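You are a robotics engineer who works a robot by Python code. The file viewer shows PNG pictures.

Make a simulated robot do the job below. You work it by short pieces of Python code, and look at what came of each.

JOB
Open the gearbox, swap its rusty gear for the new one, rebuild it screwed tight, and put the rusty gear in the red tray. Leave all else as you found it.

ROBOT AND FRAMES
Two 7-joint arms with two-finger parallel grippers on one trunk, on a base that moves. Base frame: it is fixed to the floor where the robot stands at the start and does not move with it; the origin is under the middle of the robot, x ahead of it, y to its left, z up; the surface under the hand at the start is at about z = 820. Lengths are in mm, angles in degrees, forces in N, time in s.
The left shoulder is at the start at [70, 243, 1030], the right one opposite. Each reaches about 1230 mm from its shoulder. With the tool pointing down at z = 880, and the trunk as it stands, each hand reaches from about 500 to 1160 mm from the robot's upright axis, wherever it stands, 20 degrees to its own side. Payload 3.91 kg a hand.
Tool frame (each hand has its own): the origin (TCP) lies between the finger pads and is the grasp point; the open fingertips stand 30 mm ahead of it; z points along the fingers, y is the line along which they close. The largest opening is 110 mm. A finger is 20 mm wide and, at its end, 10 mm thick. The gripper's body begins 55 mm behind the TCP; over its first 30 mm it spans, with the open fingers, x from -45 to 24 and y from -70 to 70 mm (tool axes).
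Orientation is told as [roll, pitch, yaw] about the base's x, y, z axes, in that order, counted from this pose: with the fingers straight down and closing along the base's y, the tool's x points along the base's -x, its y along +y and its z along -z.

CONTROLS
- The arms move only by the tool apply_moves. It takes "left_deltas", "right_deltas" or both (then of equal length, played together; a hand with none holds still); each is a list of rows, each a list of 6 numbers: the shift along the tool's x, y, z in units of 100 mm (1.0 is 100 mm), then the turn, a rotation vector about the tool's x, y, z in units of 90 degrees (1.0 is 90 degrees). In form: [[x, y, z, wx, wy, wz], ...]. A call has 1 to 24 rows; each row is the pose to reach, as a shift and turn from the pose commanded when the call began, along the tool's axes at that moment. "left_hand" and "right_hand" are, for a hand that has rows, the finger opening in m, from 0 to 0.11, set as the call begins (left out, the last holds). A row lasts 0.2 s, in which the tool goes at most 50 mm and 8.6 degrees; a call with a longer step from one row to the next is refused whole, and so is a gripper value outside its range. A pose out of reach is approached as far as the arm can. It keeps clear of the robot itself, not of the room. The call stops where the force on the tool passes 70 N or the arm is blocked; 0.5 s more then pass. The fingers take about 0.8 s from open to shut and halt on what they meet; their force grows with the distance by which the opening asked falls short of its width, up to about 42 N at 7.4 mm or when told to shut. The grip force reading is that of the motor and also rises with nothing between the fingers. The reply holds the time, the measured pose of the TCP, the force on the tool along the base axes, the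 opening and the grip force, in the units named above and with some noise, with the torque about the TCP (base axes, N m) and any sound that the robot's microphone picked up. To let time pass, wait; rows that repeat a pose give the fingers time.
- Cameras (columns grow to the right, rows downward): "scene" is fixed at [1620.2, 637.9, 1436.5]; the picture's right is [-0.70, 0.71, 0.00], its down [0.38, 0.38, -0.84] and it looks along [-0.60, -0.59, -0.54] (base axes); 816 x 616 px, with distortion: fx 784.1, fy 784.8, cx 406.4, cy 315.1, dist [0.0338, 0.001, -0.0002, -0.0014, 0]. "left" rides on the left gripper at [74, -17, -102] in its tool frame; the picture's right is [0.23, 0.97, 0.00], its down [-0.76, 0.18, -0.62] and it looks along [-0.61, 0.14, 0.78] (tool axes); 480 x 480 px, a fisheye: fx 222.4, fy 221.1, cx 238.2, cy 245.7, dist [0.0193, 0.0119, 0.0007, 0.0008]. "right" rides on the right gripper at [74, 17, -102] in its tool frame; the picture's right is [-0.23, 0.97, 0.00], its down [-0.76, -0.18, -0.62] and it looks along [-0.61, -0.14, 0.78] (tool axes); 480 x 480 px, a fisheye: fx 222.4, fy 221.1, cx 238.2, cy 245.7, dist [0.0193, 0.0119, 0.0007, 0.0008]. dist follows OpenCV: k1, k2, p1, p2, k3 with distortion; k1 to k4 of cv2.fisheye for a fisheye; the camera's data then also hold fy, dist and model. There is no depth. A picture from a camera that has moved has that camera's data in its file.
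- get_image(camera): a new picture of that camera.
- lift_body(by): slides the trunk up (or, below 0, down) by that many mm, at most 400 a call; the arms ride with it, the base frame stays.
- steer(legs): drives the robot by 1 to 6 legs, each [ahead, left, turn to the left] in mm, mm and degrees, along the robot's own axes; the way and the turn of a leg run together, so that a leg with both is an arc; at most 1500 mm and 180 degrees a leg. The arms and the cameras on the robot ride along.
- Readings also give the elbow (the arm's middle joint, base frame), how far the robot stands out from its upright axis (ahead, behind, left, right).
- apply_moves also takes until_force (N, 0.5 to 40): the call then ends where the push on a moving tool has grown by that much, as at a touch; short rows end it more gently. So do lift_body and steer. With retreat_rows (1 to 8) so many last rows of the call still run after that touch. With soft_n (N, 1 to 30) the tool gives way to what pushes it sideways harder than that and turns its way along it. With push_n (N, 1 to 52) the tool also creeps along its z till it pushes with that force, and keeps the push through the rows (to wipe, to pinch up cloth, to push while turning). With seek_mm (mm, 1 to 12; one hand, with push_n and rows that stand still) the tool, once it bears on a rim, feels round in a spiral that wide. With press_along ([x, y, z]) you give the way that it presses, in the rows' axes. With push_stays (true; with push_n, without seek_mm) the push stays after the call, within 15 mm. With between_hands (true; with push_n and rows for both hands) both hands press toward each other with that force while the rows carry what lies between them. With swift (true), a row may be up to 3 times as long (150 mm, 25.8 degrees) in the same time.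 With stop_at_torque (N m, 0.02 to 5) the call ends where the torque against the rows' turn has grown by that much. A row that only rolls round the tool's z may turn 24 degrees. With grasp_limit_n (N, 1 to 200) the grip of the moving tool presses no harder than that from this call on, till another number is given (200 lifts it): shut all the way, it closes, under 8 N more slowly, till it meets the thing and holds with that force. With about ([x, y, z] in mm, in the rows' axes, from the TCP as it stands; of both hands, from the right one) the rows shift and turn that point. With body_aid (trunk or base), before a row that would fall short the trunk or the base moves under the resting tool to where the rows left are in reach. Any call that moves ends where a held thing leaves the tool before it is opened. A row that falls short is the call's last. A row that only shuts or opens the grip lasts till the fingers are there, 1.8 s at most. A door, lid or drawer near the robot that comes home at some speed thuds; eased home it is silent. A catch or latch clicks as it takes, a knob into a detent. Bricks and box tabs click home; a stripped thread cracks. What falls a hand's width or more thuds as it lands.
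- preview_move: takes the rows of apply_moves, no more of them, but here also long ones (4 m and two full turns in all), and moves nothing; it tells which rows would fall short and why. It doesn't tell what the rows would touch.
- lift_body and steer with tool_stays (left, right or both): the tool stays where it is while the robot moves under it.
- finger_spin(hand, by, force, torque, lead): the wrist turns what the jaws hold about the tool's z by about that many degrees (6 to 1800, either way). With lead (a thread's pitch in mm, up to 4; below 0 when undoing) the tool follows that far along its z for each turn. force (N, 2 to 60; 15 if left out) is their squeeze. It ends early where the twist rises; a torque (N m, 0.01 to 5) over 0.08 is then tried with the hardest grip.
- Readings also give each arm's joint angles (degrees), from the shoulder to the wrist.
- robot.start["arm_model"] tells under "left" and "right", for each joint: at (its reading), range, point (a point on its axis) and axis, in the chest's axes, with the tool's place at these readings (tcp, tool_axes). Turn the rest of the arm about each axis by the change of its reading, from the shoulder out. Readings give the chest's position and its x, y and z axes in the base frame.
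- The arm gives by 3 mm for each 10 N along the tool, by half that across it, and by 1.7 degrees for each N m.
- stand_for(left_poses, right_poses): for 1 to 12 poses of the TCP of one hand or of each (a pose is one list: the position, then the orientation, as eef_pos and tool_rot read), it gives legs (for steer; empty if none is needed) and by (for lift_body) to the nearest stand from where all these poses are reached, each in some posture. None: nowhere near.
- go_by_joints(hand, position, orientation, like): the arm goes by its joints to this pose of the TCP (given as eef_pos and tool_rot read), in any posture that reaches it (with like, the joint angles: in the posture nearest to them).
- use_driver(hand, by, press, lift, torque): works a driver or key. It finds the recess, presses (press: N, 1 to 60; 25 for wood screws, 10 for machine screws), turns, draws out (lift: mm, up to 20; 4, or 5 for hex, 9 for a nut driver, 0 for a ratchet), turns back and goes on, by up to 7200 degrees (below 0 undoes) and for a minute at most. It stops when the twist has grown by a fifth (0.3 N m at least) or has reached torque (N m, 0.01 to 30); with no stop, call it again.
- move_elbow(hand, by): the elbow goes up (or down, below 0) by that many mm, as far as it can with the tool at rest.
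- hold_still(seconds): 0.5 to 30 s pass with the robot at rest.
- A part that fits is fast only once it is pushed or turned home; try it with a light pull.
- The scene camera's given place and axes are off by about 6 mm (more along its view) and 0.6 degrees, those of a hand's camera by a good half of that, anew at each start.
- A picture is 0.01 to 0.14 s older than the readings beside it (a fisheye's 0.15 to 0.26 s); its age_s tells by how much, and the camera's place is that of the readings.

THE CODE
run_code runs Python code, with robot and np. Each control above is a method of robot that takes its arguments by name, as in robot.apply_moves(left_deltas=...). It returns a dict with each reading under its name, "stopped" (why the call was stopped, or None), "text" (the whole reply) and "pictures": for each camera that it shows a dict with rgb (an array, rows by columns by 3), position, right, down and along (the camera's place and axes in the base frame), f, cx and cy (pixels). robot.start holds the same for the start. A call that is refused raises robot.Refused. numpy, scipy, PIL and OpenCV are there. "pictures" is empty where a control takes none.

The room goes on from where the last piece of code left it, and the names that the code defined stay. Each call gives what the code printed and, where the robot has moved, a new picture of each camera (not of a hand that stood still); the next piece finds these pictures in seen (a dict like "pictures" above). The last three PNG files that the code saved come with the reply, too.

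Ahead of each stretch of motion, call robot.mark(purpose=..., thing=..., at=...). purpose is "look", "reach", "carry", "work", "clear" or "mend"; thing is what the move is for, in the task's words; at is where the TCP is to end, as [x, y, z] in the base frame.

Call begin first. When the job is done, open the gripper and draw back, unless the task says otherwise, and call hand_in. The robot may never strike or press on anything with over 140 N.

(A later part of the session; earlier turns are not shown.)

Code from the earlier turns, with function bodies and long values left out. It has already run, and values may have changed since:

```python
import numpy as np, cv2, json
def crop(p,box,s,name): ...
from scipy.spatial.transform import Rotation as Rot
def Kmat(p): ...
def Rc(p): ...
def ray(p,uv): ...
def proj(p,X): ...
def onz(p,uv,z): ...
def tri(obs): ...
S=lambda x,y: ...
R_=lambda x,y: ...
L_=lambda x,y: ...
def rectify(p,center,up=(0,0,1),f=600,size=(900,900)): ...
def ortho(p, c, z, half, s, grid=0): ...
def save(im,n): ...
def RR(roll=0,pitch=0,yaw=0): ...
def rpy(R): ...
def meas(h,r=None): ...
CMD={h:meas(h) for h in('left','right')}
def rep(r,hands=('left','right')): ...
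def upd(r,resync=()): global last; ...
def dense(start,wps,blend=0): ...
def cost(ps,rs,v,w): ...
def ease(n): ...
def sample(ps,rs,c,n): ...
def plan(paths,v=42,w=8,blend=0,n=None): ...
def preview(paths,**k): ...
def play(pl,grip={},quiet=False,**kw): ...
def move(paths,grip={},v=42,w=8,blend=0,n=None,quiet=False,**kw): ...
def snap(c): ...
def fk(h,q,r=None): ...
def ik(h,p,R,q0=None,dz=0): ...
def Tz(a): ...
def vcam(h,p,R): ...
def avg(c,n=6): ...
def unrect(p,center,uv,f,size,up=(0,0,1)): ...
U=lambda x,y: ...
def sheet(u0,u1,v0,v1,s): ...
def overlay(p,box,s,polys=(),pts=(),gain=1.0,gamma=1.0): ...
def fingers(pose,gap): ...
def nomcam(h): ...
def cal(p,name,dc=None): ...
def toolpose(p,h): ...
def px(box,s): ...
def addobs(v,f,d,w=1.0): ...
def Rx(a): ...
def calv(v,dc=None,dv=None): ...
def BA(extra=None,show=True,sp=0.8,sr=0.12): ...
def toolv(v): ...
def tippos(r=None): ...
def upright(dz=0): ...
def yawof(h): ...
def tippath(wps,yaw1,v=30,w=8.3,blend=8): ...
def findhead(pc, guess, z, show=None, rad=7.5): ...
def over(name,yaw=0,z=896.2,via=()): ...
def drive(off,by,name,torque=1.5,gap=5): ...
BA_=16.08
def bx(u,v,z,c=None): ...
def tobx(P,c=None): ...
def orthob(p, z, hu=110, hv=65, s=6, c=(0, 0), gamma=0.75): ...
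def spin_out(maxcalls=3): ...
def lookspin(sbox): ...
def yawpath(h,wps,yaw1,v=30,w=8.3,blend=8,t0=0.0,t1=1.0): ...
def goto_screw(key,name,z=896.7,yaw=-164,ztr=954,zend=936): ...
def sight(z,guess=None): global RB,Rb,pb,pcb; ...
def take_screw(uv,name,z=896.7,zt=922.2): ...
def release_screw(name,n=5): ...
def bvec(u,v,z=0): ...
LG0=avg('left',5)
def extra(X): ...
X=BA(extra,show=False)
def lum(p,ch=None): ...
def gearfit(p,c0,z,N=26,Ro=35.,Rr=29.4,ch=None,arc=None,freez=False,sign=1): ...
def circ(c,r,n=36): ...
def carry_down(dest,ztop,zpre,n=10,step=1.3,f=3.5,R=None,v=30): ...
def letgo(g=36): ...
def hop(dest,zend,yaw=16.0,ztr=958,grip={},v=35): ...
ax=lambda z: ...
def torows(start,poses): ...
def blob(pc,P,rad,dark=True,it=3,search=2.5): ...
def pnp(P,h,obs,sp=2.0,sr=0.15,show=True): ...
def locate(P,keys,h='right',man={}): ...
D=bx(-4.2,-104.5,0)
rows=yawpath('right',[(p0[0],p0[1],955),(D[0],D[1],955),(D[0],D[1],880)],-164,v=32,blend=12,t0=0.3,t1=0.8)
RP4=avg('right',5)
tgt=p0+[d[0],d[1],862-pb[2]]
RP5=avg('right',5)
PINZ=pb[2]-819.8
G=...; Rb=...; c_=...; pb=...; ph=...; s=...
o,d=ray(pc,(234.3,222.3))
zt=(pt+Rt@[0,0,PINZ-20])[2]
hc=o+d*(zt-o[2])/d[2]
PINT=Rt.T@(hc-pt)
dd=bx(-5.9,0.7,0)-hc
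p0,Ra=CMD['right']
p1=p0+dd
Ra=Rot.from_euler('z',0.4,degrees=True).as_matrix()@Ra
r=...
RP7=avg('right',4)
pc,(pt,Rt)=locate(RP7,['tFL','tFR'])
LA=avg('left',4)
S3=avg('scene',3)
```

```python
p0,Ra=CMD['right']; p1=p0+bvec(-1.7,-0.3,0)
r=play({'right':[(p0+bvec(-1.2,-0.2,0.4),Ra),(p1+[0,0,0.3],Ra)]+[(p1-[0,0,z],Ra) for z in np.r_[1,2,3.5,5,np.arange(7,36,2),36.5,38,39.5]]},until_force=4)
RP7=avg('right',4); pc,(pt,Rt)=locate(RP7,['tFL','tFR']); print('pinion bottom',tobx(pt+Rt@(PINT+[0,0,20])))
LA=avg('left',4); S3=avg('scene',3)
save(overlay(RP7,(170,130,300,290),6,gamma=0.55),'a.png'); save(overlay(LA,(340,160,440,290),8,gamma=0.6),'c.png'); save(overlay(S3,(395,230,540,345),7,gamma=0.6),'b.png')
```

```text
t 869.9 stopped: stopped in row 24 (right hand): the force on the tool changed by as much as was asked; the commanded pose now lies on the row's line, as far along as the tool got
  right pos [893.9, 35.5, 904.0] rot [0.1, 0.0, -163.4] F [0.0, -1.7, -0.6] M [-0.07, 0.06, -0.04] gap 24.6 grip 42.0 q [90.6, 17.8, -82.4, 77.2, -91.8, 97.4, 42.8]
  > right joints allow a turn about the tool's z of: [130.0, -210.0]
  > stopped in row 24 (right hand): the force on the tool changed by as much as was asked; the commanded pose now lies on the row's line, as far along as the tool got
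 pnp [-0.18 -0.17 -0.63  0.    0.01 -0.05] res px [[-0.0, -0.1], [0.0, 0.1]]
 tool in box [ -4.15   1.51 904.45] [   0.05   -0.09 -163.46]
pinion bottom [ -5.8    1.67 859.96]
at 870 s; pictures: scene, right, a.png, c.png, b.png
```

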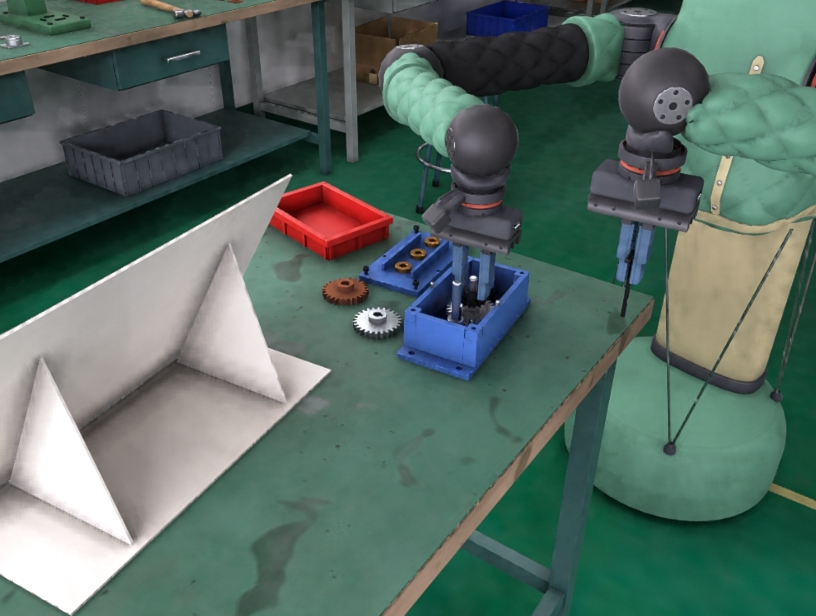

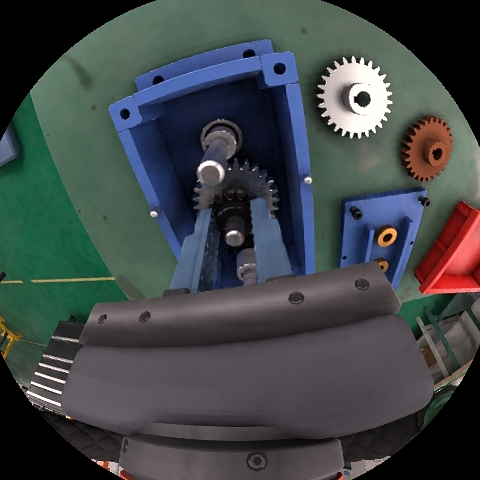

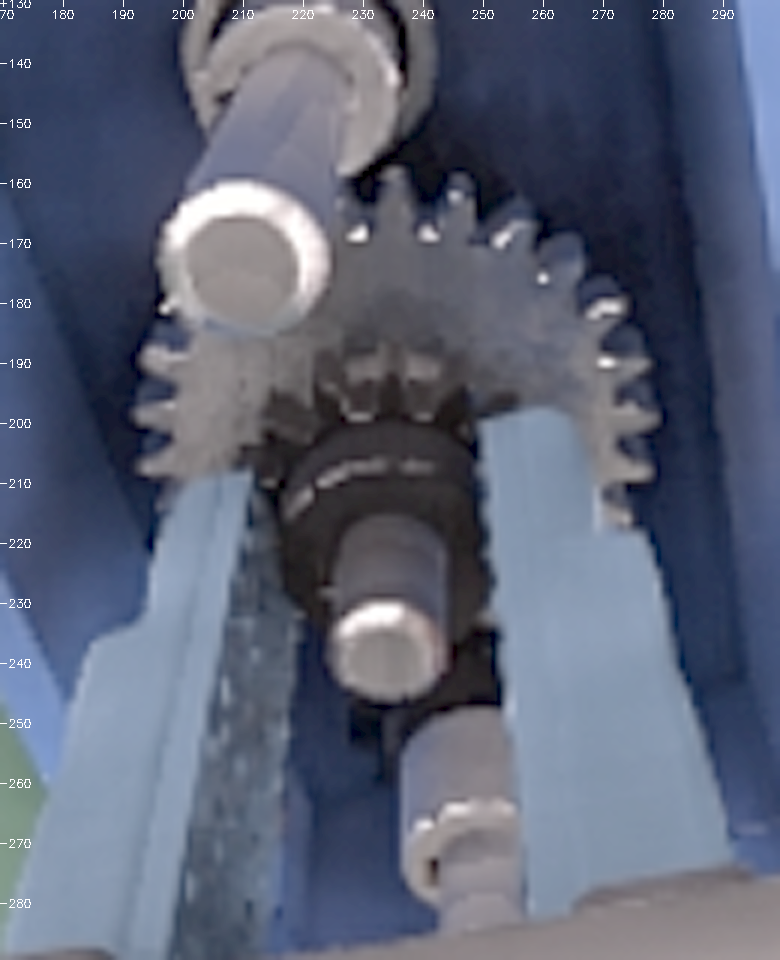

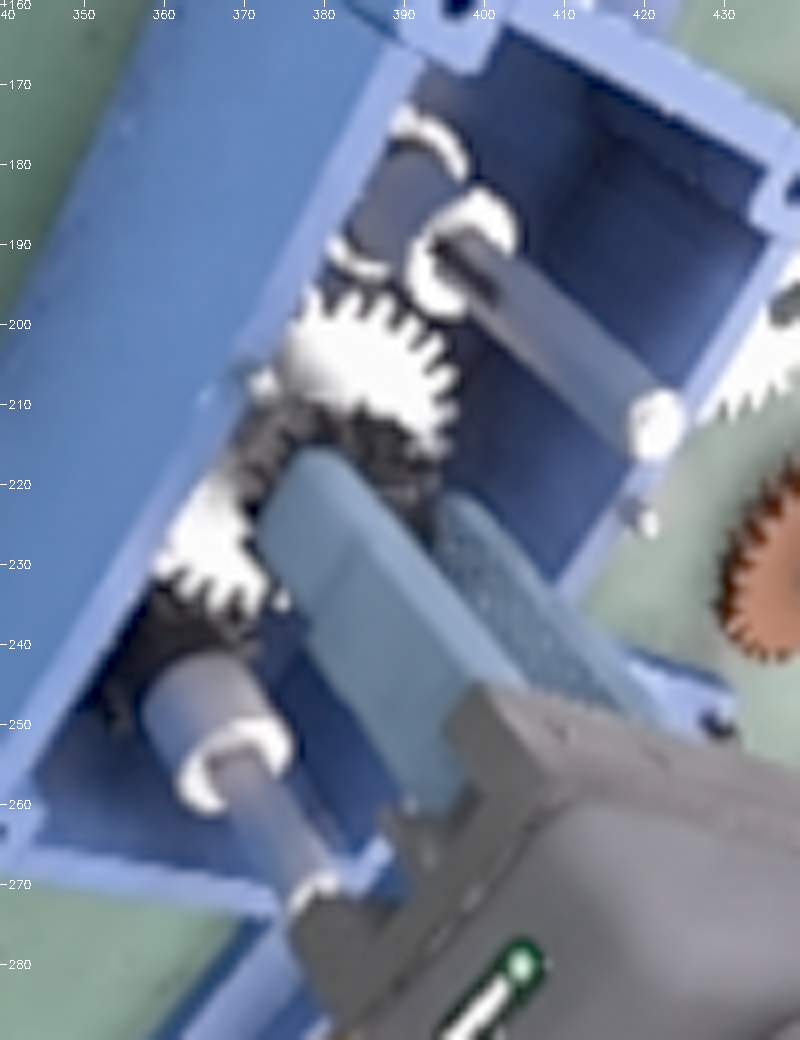

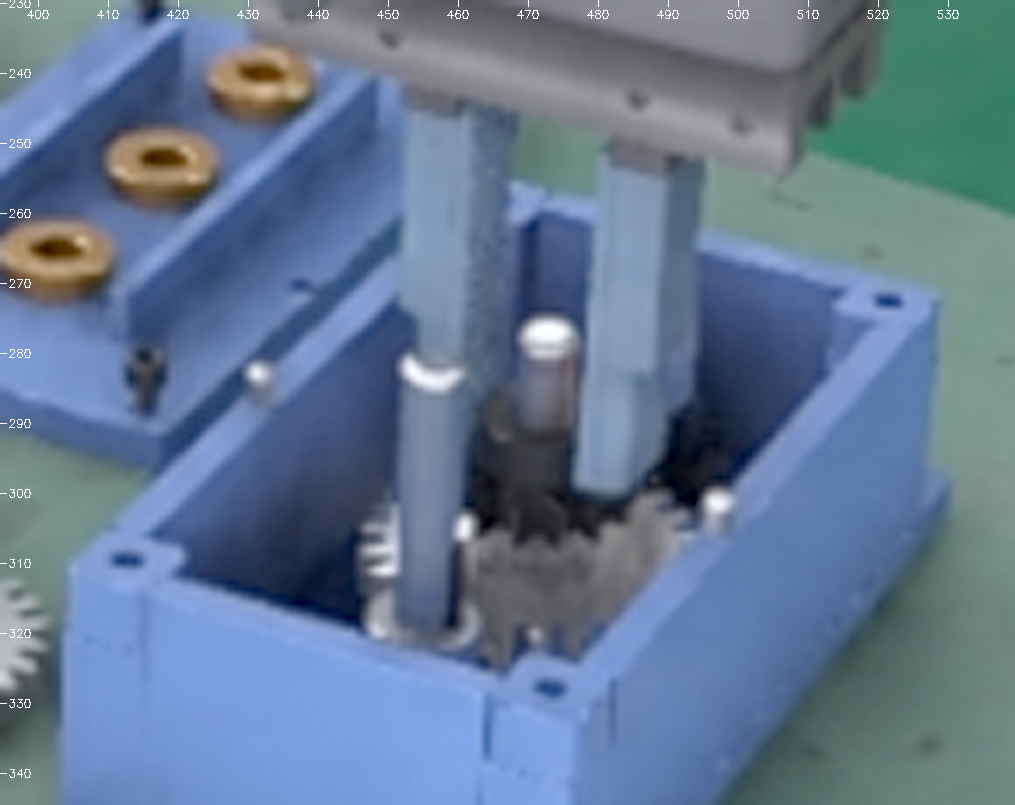

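```python
p0,Ra=CMD['right']
robot.mark(purpose='clear',thing='middle pinion',at=[float(G[0]),float(G[1]),950.])
play({'right':[(p0+bvec(0,-0.9,0),Ra)]},quiet=True); letgo(36)
p0,Ra=CMD['right']; D=bx(60.2,-114,0)
robot.mark(purpose='reach',thing='far gear',at=[float(D[0]),float(D[1]),862.])
rows=yawpath('right',[(p0[0],p0[1],956),(D[0],D[1],956),(D[0],D[1],880)],-138,v=32,blend=12,t0=0.25,t1=0.7)
r=play({'right':rows})
RF4=avg('right',5); pb,Rb=toolpose(RF4,'right'); pc=cal(RF4,'right'); print(tobx(pb),rpy(Rb))
c_,ph,s=gearfit(pc,D,830,arc=[(-50,100)]); print('far',tobx(c_),ph,s)
save(overlay(pc,(170,130,300,290),7,[circ(ax(840),12.5),circ(c_,35)],gamma=0.8),'a.png')
LA=avg('left',4); S3=avg('scene',3); save(overlay(LA,(340,160,440,290),8,gamma=0.6),'c.png')
```

```text
t 873.4 stopped: None
  right pos [983.3, -57.3, 881.1] rot [0.0, 0.1, -138.2] F [-0.2, 0.2, -0.5] M [-0.03, 0.01, 0.0] gap 35.6 grip 0.0 q [90.0, 19.0, -83.2, 64.2, -93.4, 95.4, 3.1]
  > right joints allow a turn about the tool's z of: [170.0, -170.0]
[  58.23 -113.23  881.19] [  -0.02    0.01 -138.11]
far [  61.93 -112.51  830.  ] 0.1056086837941308 0.7294996163538642
at 873 s; pictures: scene, right, a.png, c.png
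```

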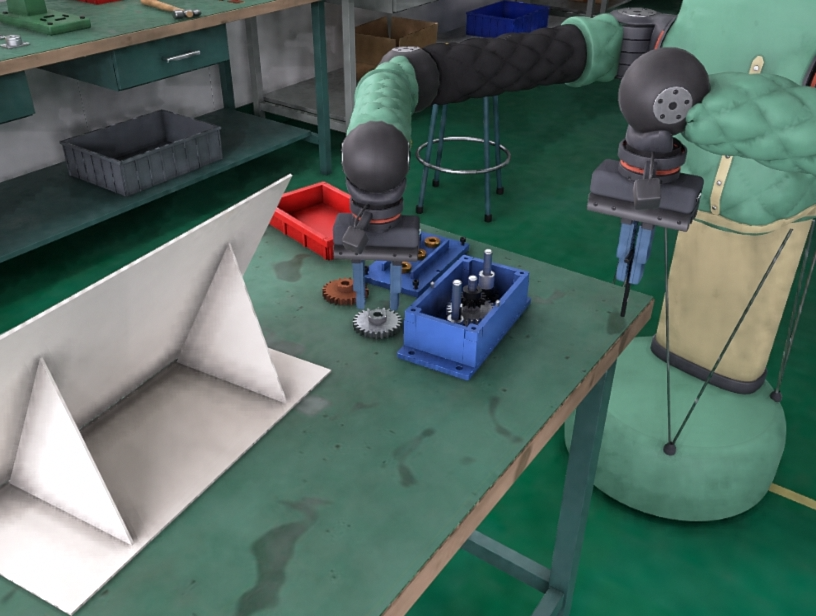

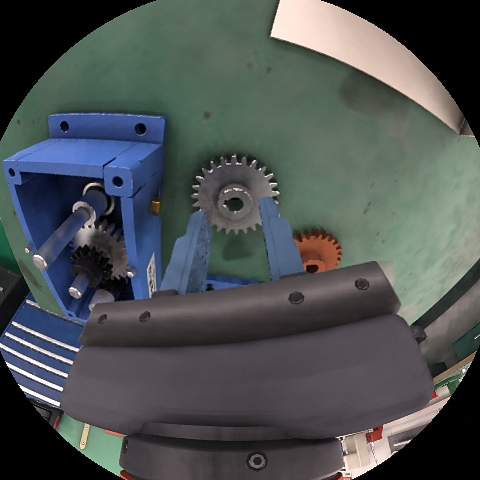

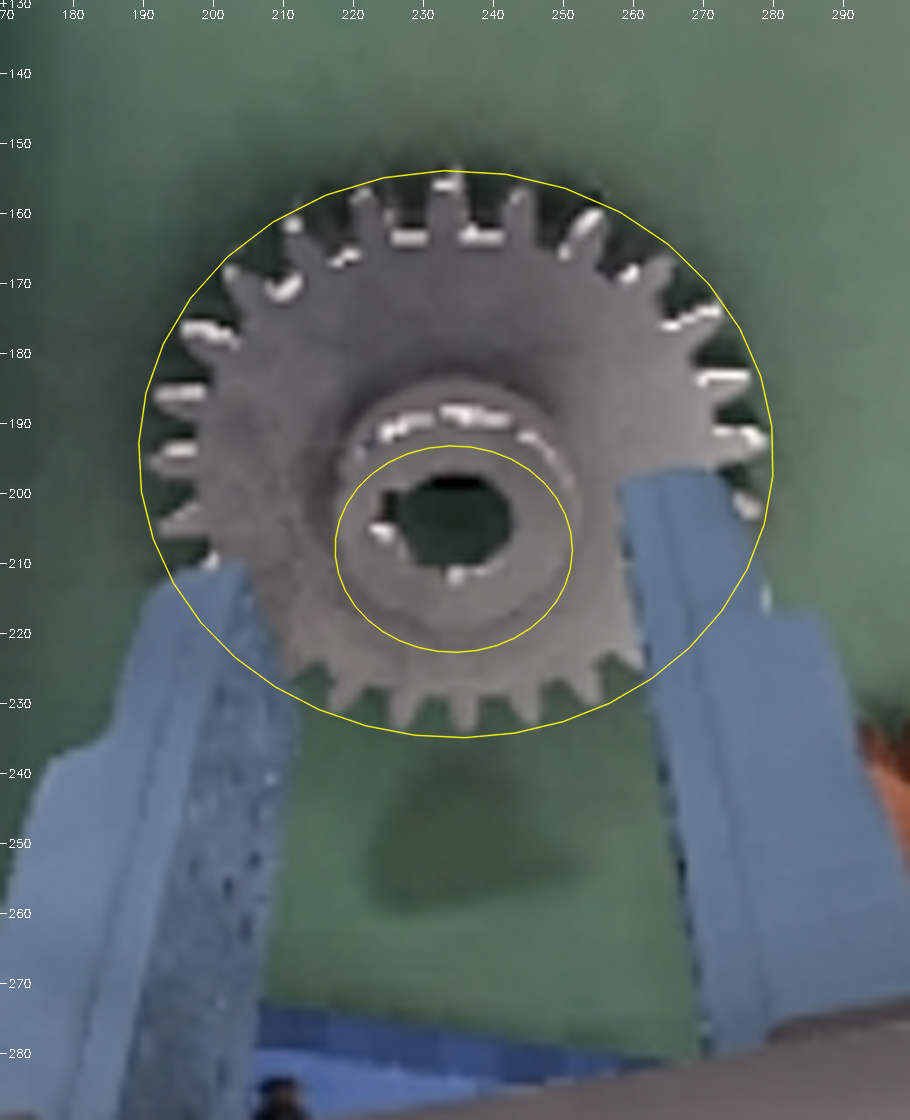

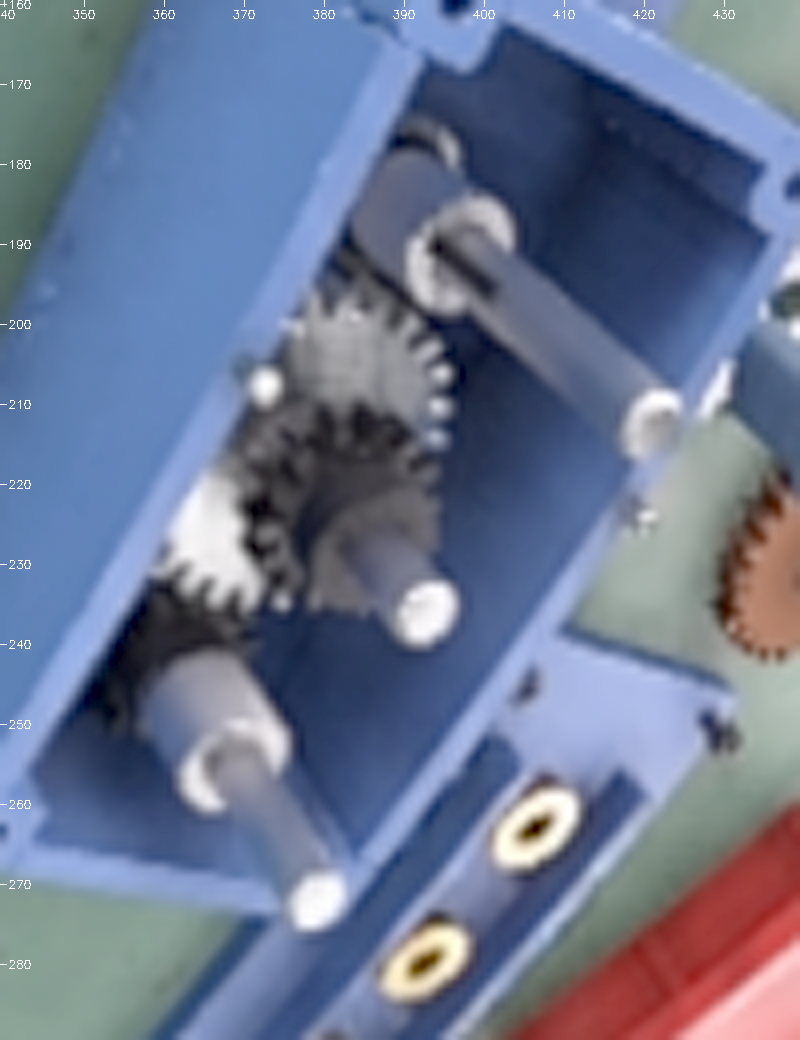

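```python
p0,Ra=CMD['right']; tgt=p0+bvec(2.2,0.6,862-pb[2])
r=move({'right':[(tgt+[0,0,9],Ra),(tgt,Ra)]},v=10,blend=3,quiet=True,grip={'right':33})
r=play({'right':[CMD['right']]*3},grip={'right':0}); print(r['right_mean force'])
RF5=avg('right',5); pb,Rb=toolpose(RF5,'right'); pc=cal(RF5,'right'); print(tobx(pb),rpy(Rb))
c_,ph,s=gearfit(pc,pb,830,arc=[(-50,100)]); FART=Rb.T@(c_-pb); FARKEY=(90+(ph+7)%13.846-7+BA_)-rpy(Rb)[2]; print('far',tobx(c_),ph,s,FART)
save(overlay(pc,(170,150,300,290),7,[circ(c_+[0,0,10],12.5),circ(c_+[0,0,10],6.3),circ(c_,35)],gamma=0.8),'a.png')
if 22<r['right_finger_gap']<27:
    G=bx(44,0.7,0)
    robot.mark(purpose='carry',thing='far gear',at=[float(G[0]),float(G[1]),902.])
    p0,Ra=CMD['right']
    r=move({'right':[((p0[0]-6,p0[1]+2,978),Ra),((G[0],G[1],978),Ra),((G[0],G[1],965),Ra)]},v=28,blend=12)
    RF6=avg('right',5); pc,(pt,Rt)=locate(RF6,['tFL','tFR','fFL','fFR']); g=pt+Rt@(FART+[0,0,10]); print('gear bottom centre',tobx(g),'keyway',(rpy(Rt)[2]+FARKEY-BA_)%360)
    save(overlay(pc,(130,60,350,290),4,pts=[X[k] for k in('tFL','tFR','tNL','tNR','fFL','fFR','shN2','pinL','pinR')],gamma=0.7),'b.png')
```

```text
t 875.6 stopped: None
  right pos [985.4, -55.6, 862.4] rot [-0.2, 0.3, -138.1] F [1.6, -0.9, 1.0] M [0.04, 0.03, 0.01] gap 25.1 grip 42.2 q [88.9, 19.0, -83.5, 64.1, -94.0, 94.0, 3.0]
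  > right joints allow a turn about the tool's z of: [170.0, -170.0]
[0.1, -0.4, -0.09]
[  60.44 -112.52  862.04] [  -0.08    0.38 -138.11]
far [  61.4  -112.12  830.  ] 0.08052810687666323 0.7521092019320629 [ 0.83  0.1  32.04]
t 878.1 stopped: None
  right pos [938.9, 48.0, 966.0] rot [-0.1, 0.3, -138.2] F [-0.2, -0.1, -2.2] M [0.02, 0.02, -0.02] gap 25.1 grip 41.7 q [94.5, 12.9, -81.3, 66.1, -90.4, 99.8, 11.6]
  > right joints allow a turn about the tool's z of: [160.0, -180.0]
 pnp [-1.16 -1.82 -0.83 -0.01 -0.01 -0.01] res px [[0.1, 0.0], [-0.2, 0.2], [0.0, 0.0], [0.0, -0.3]]
 tool in box [ 43.2    0.16 965.54] [  -0.09    0.13 -138.19]
gear bottom centre [ 44.05   0.54 923.5 ] keyway 89.99915028410139
at 878 s; pictures: scene, right, a.png, b.png
```

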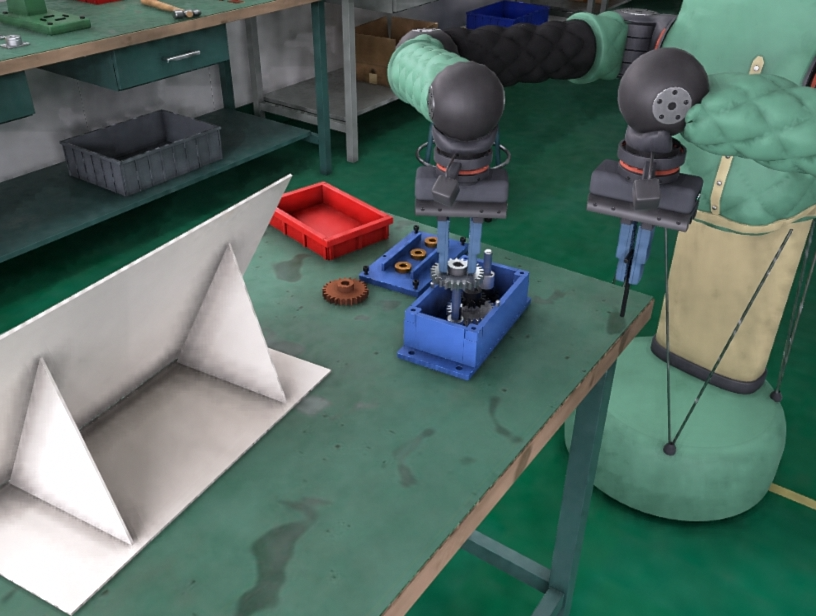

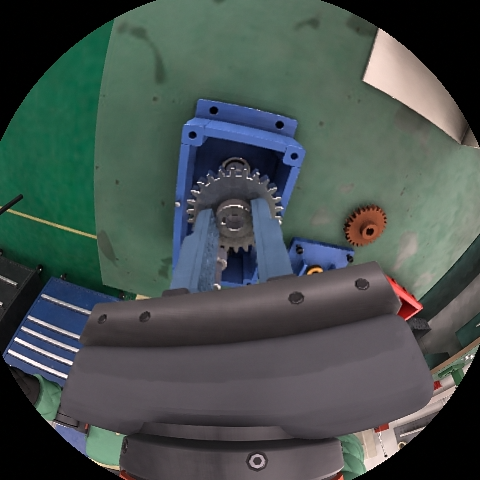

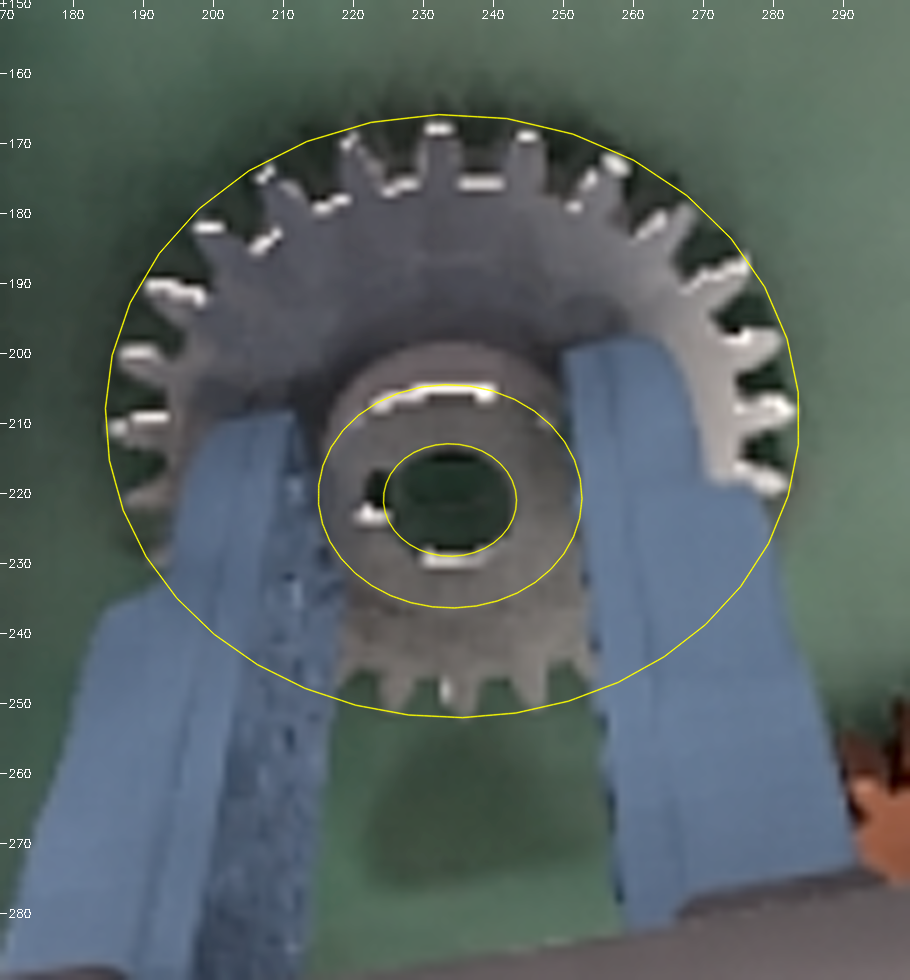

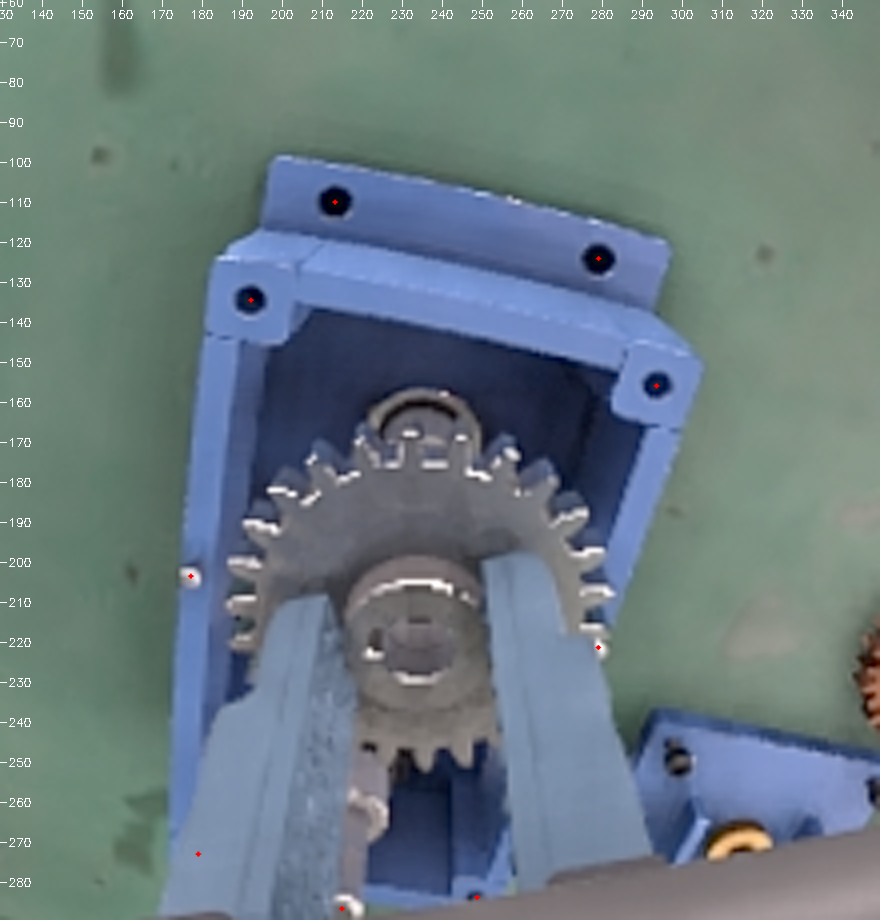

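```python
robot.mark(purpose='work',thing='far gear onto its shaft',at=[float(G[0]),float(G[1]),902.])
p0,Ra=CMD['right']; Ra=Rot.from_euler('z',0.4,degrees=True).as_matrix()@Ra
zs=np.r_[2.5,4.5,6,7.5,9,10.5,12.5,np.arange(15,42,3),44,46,48,50,52,54,56,58,60,61.5,63,64.5,66]
r=play({'right':[(p0-[0,0,z],Ra) for z in zs]},until_force=4)
RF7=avg('right',4); pc,(pt,Rt)=locate(RF7,['tFL','tFR']); g=pt+Rt@(FART+[0,0,10]); print('gear bottom centre',tobx(g),'keyway',(rpy(Rt)[2]+FARKEY-BA_)%360)
LA=avg('left',4); S3=avg('scene',3)
save(overlay(RF7,(170,130,300,290),6,gamma=0.7),'a.png'); save(overlay(LA,(340,160,440,290),8,gamma=0.6),'c.png'); save(overlay(S3,(395,230,540,345),7,gamma=0.6),'b.png')
```

```text
t 883.2 stopped: stopped in row 23 (right hand): the force on the tool changed by as much as was asked; the commanded pose now lies on the row's line, as far along as the tool got
  right pos [938.2, 48.9, 912.8] rot [-0.1, 0.3, -138.2] F [-0.6, 0.4, -2.3] M [-0.03, -0.01, 0.01] gap 25.1 grip 41.9 q [91.6, 13.6, -82.6, 67.8, -92.0, 97.0, 12.3]
  > right joints allow a turn about the tool's z of: [160.0, -180.0]
  > stopped in row 23 (right hand): the force on the tool changed by as much as was asked; the commanded pose now lies on the row's line, as far along as the tool got
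 pnp [-0.52 -0.59 -0.07 -0.01 -0.   -0.05] res px [[0.0, -0.1], [-0.0, 0.1]]
 tool in box [ 42.03   1.03 912.51] [  -0.16    0.28 -138.12]
gear bottom centre [ 42.95   1.5  870.48] keyway 90.06165073491216
at 883 s; pictures: scene, right, a.png, c.png, b.png
```

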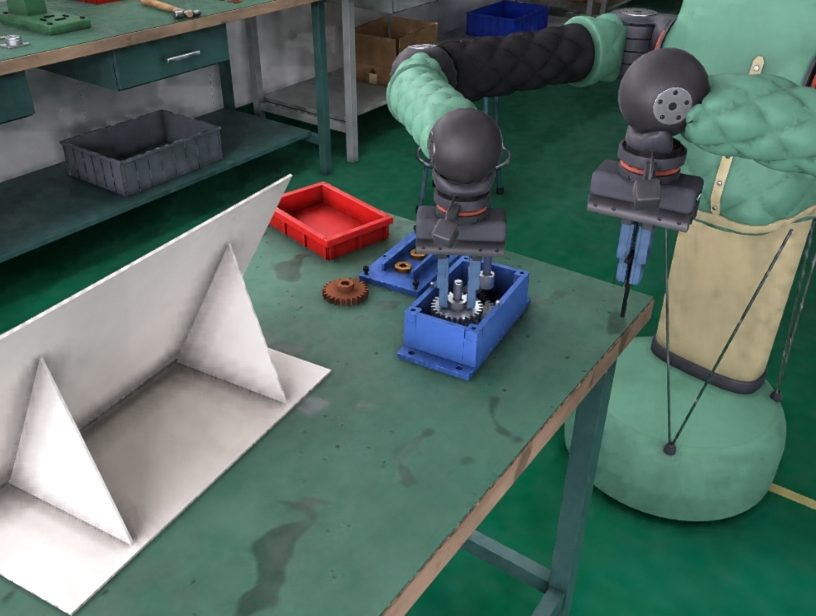

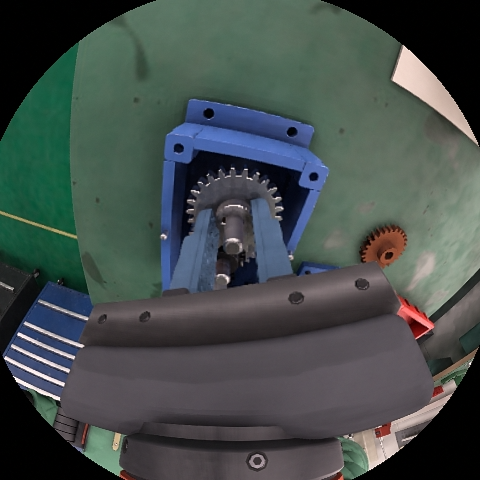

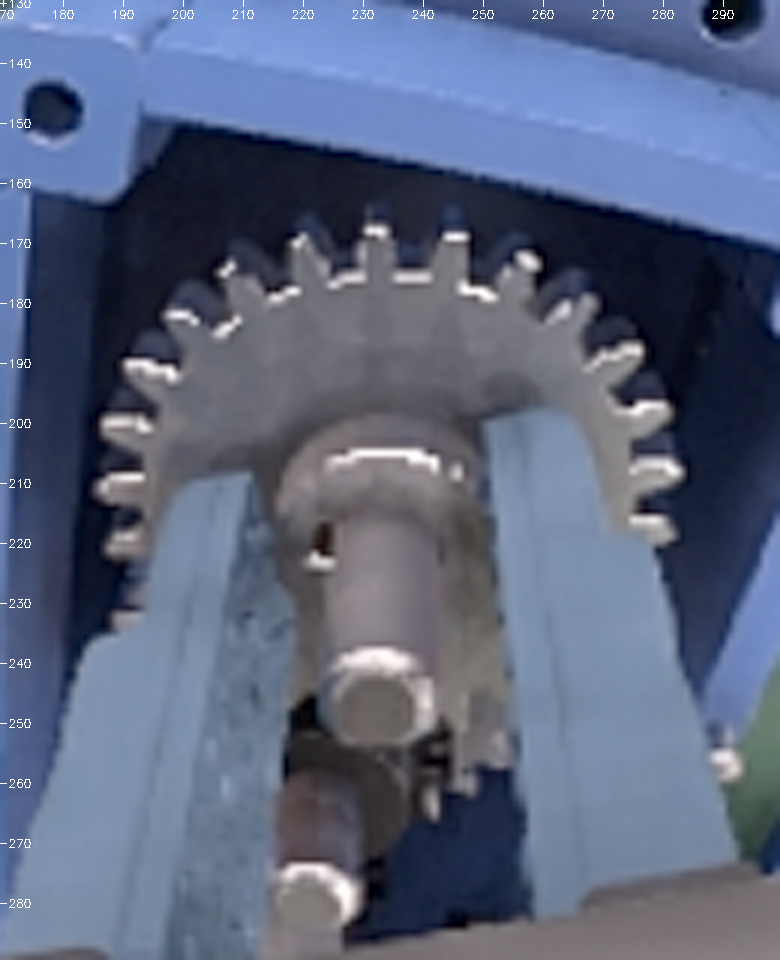

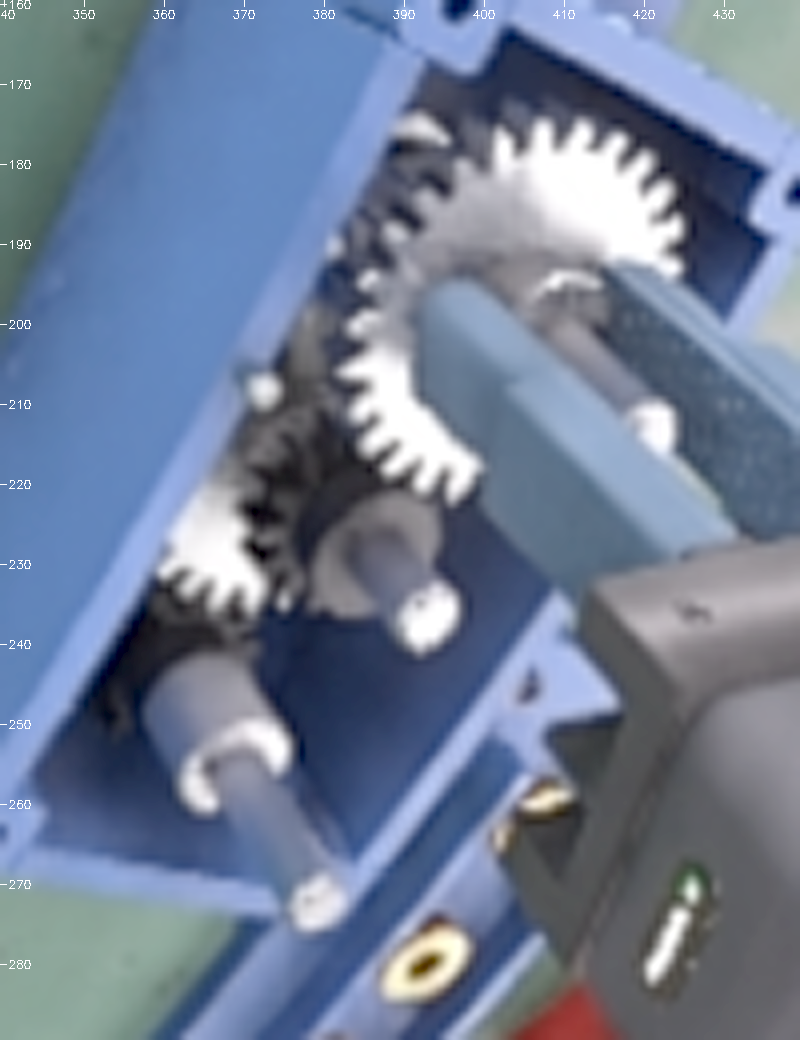

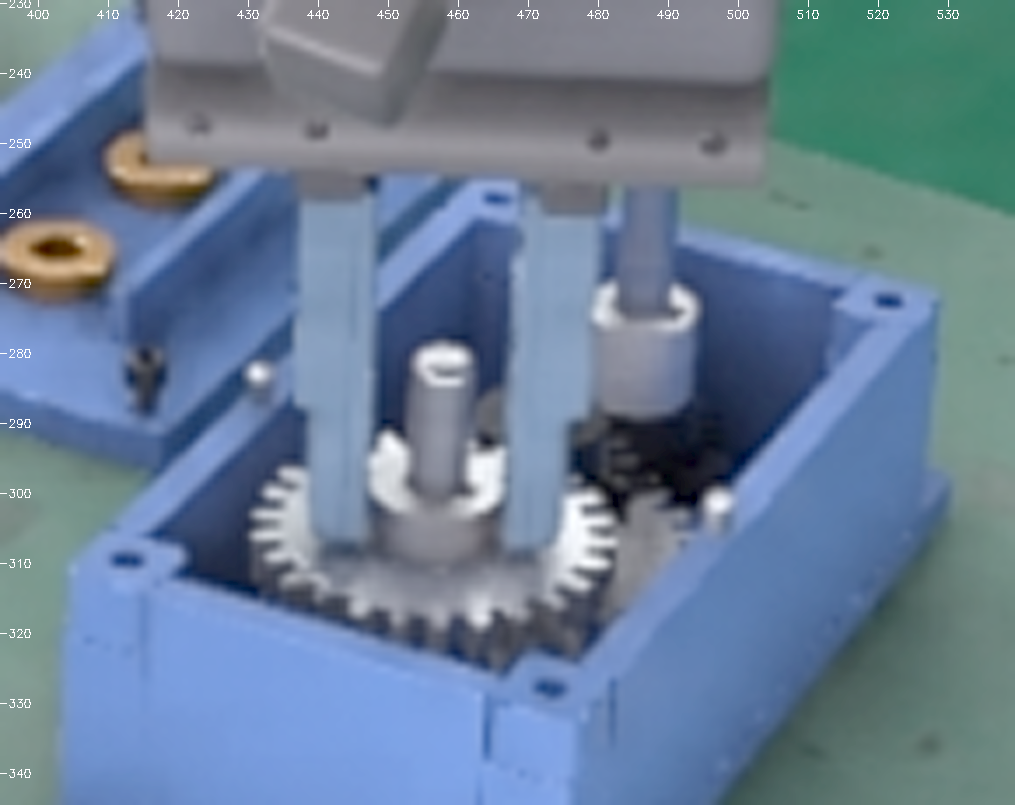

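```python
p0,Ra=CMD['right']; p1=p0+bvec(1.0,-0.8,0); Rn=Rot.from_euler('z',0.4,degrees=True).as_matrix()@Ra
r=play({'right':[(p0+bvec(0.6,-0.5,0.6),Rn),(p1+[0,0,0.6],Rn)]+[(p1-[0,0,z],Rn) for z in np.r_[0.3,1.2,2.2,3.5,5,6.5,8,9.2,10.4,11.6,12.8,14]]},until_force=4)
RF7=avg('right',4); pc,(pt,Rt)=locate(RF7,['tFL','tFR']); g=pt+Rt@(FART+[0,0,10]); print('gear bottom centre',tobx(g),'keyway',(rpy(Rt)[2]+FARKEY-BA_)%360)
LA=avg('left',4); S3=avg('scene',3)
save(overlay(RF7,(170,130,300,290),6,gamma=0.7),'a.png'); save(overlay(LA,(340,160,440,290),8,gamma=0.6),'c.png')
```

```text
t 886.6 stopped: stopped in row 14 (right hand): the force on the tool changed by as much as was asked; the commanded pose now lies on the row's line, as far along as the tool got
  right pos [938.0, 47.9, 902.8] rot [-0.1, 0.3, -137.8] F [1.6, 0.7, -1.2] M [0.11, -0.04, 0.0] gap 25.1 grip 42.6 q [91.1, 13.7, -82.8, 67.9, -92.3, 96.3, 11.7]
  > right joints allow a turn about the tool's z of: [160.0, -180.0]
  > stopped in row 14 (right hand): the force on the tool changed by as much as was asked; the commanded pose now lies on the row's line, as far along as the tool got
 pnp [-0.85 -0.47 -0.33 -0.01  0.   -0.03] res px [[0.0, -0.1], [-0.0, 0.1]]
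 tool in box [ 42.55   0.43 902.85] [  -0.15    0.28 -137.67]
gear bottom centre [ 43.48   0.9  860.82] keyway 90.52055982657076
at 887 s; pictures: scene, right, a.png, c.png
```

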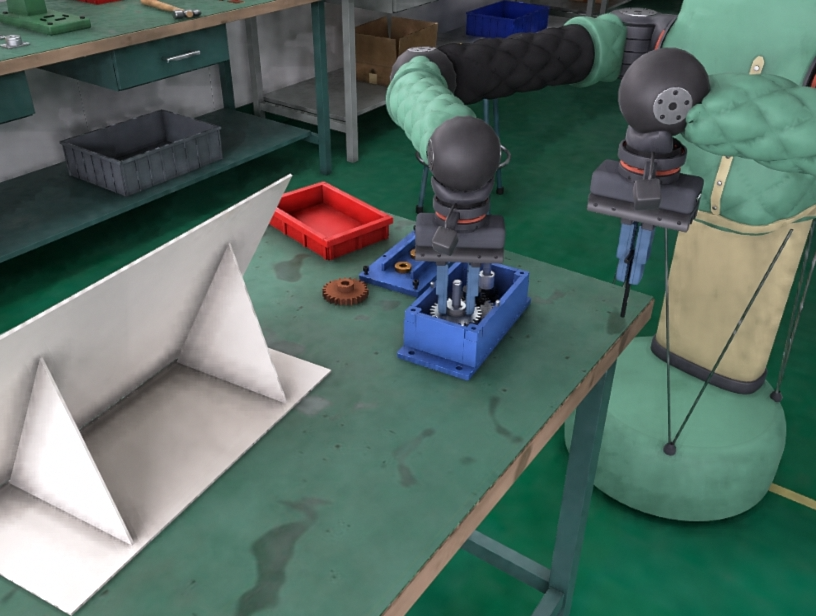

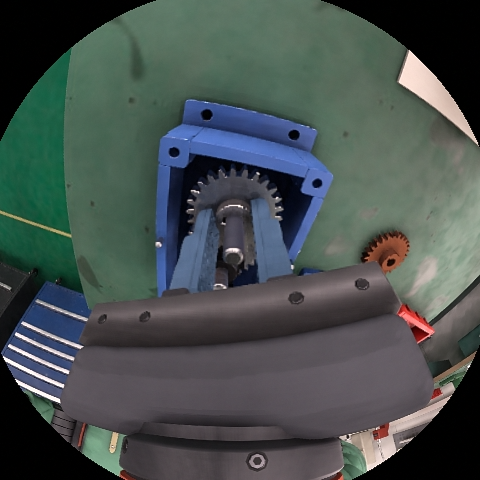

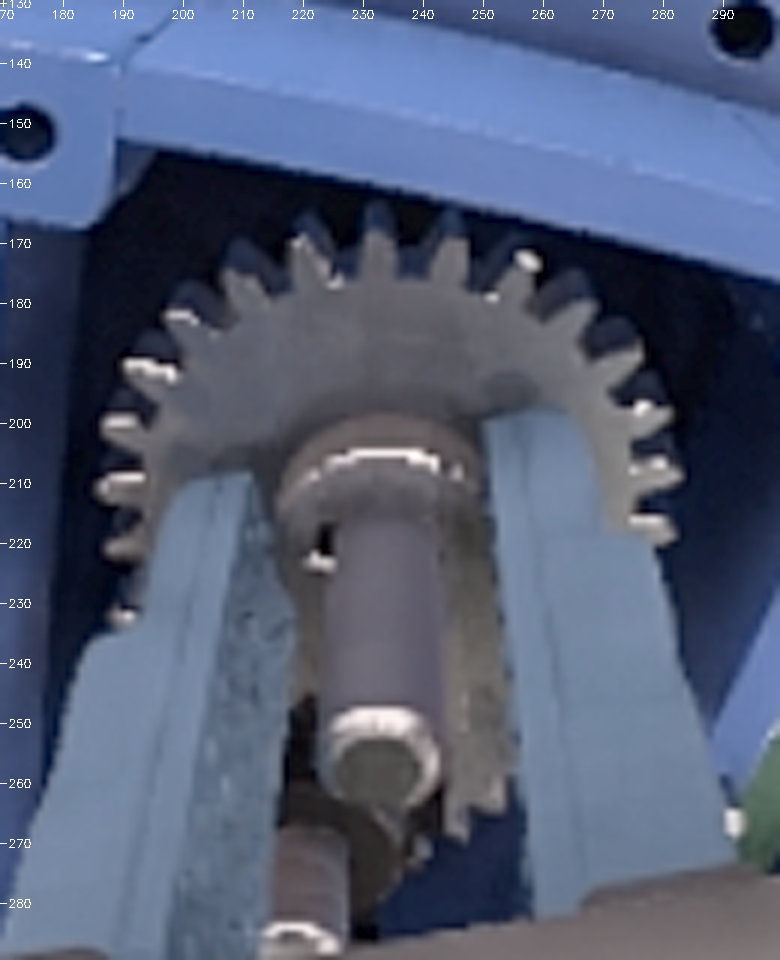

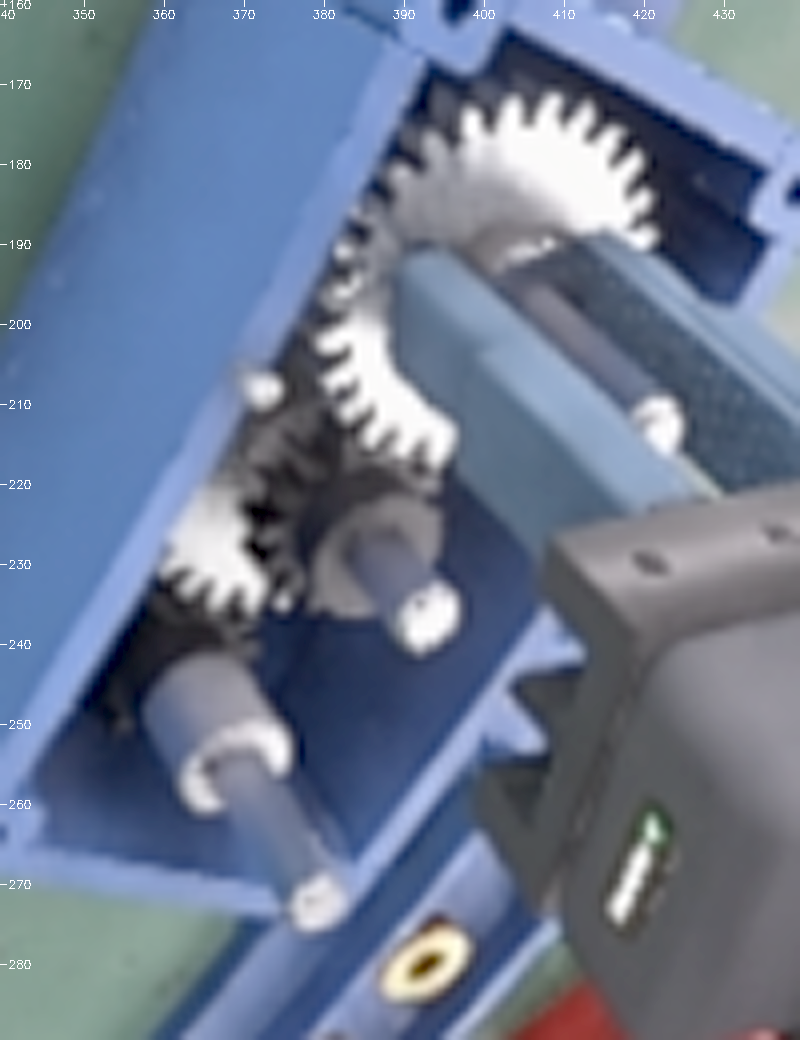

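```python
robot.mark(purpose='clear',thing='far gear',at=list(map(float,bx(5,-30,962))))
letgo(36)
p0,Ra=CMD['right']; D=bx(5,-30,0)
r=play({'right':yawpath('right',[(p0[0],p0[1],958),(D[0],D[1],962)],-164,v=25,blend=8,t0=0.4,t1=1.0)})
RT=avg('right',6); pc,(pt,Rt)=locate(RT,['tFL','tFR','fFL','fFR'])
for k in('shF2','shM2','shN2'): print(k,tobx(onz(pc,blob(pc,X[k],5.8,False),X[k][2])),tobx(X[k]))
print(gearfit(pc,bx(44,0.7,0),870.4,arc=[(-100,100)],freez=True))
save(overlay(pc,(100,60,330,290),4,pts=[X[k] for k in('tFL','tFR','tNL','tNR','fFL','fFR','shN2','shM2','shF2','pinL','pinR')],gamma=0.6),'a.png')
LA=avg('left',5); S3=avg('scene',5)
save(np.hstack([overlay(LG0,(340,160,440,290),6,gamma=0.6),overlay(LA,(340,160,440,290),6,gamma=0.6)]),'c.png'); save(overlay(S3,(395,230,540,345),7,gamma=0.6),'b.png')
```

```text
t 889.4 stopped: None
  right pos [911.7, 7.3, 961.5] rot [0.1, -0.1, -163.6] F [-0.9, 0.3, -0.2] M [-0.01, 0.01, 0.0] gap 36.3 grip 0.0 q [93.9, 18.6, -81.1, 74.2, -89.7, 100.4, 39.4]
  > right joints allow a turn about the tool's z of: [130.0, -210.0]
 pnp [ 0.34  0.02 -0.23  0.04 -0.07  0.01] res px [[0.2, 0.1], [0.1, 0.2], [-0.0, -0.3], [-0.5, -0.3]]
 tool in box [  5.49 -30.38 962.34] [   0.13   -0.16 -163.46]
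shF2 [ 44.91   0.37 915.98] [ 44.29   1.15 915.98]
shM2 [ -4.58   2.3  898.12] [ -6.08   0.85 898.12]
shN2 [-53.8   -0.36 915.91] [-55.55   0.28 915.91]
(array([937.92,  48.13, 870.4 ]), np.float64(0.5477725692386795), np.float64(0.934484339789655))
at 889 s; pictures: scene, right, a.png, c.png, b.png
```

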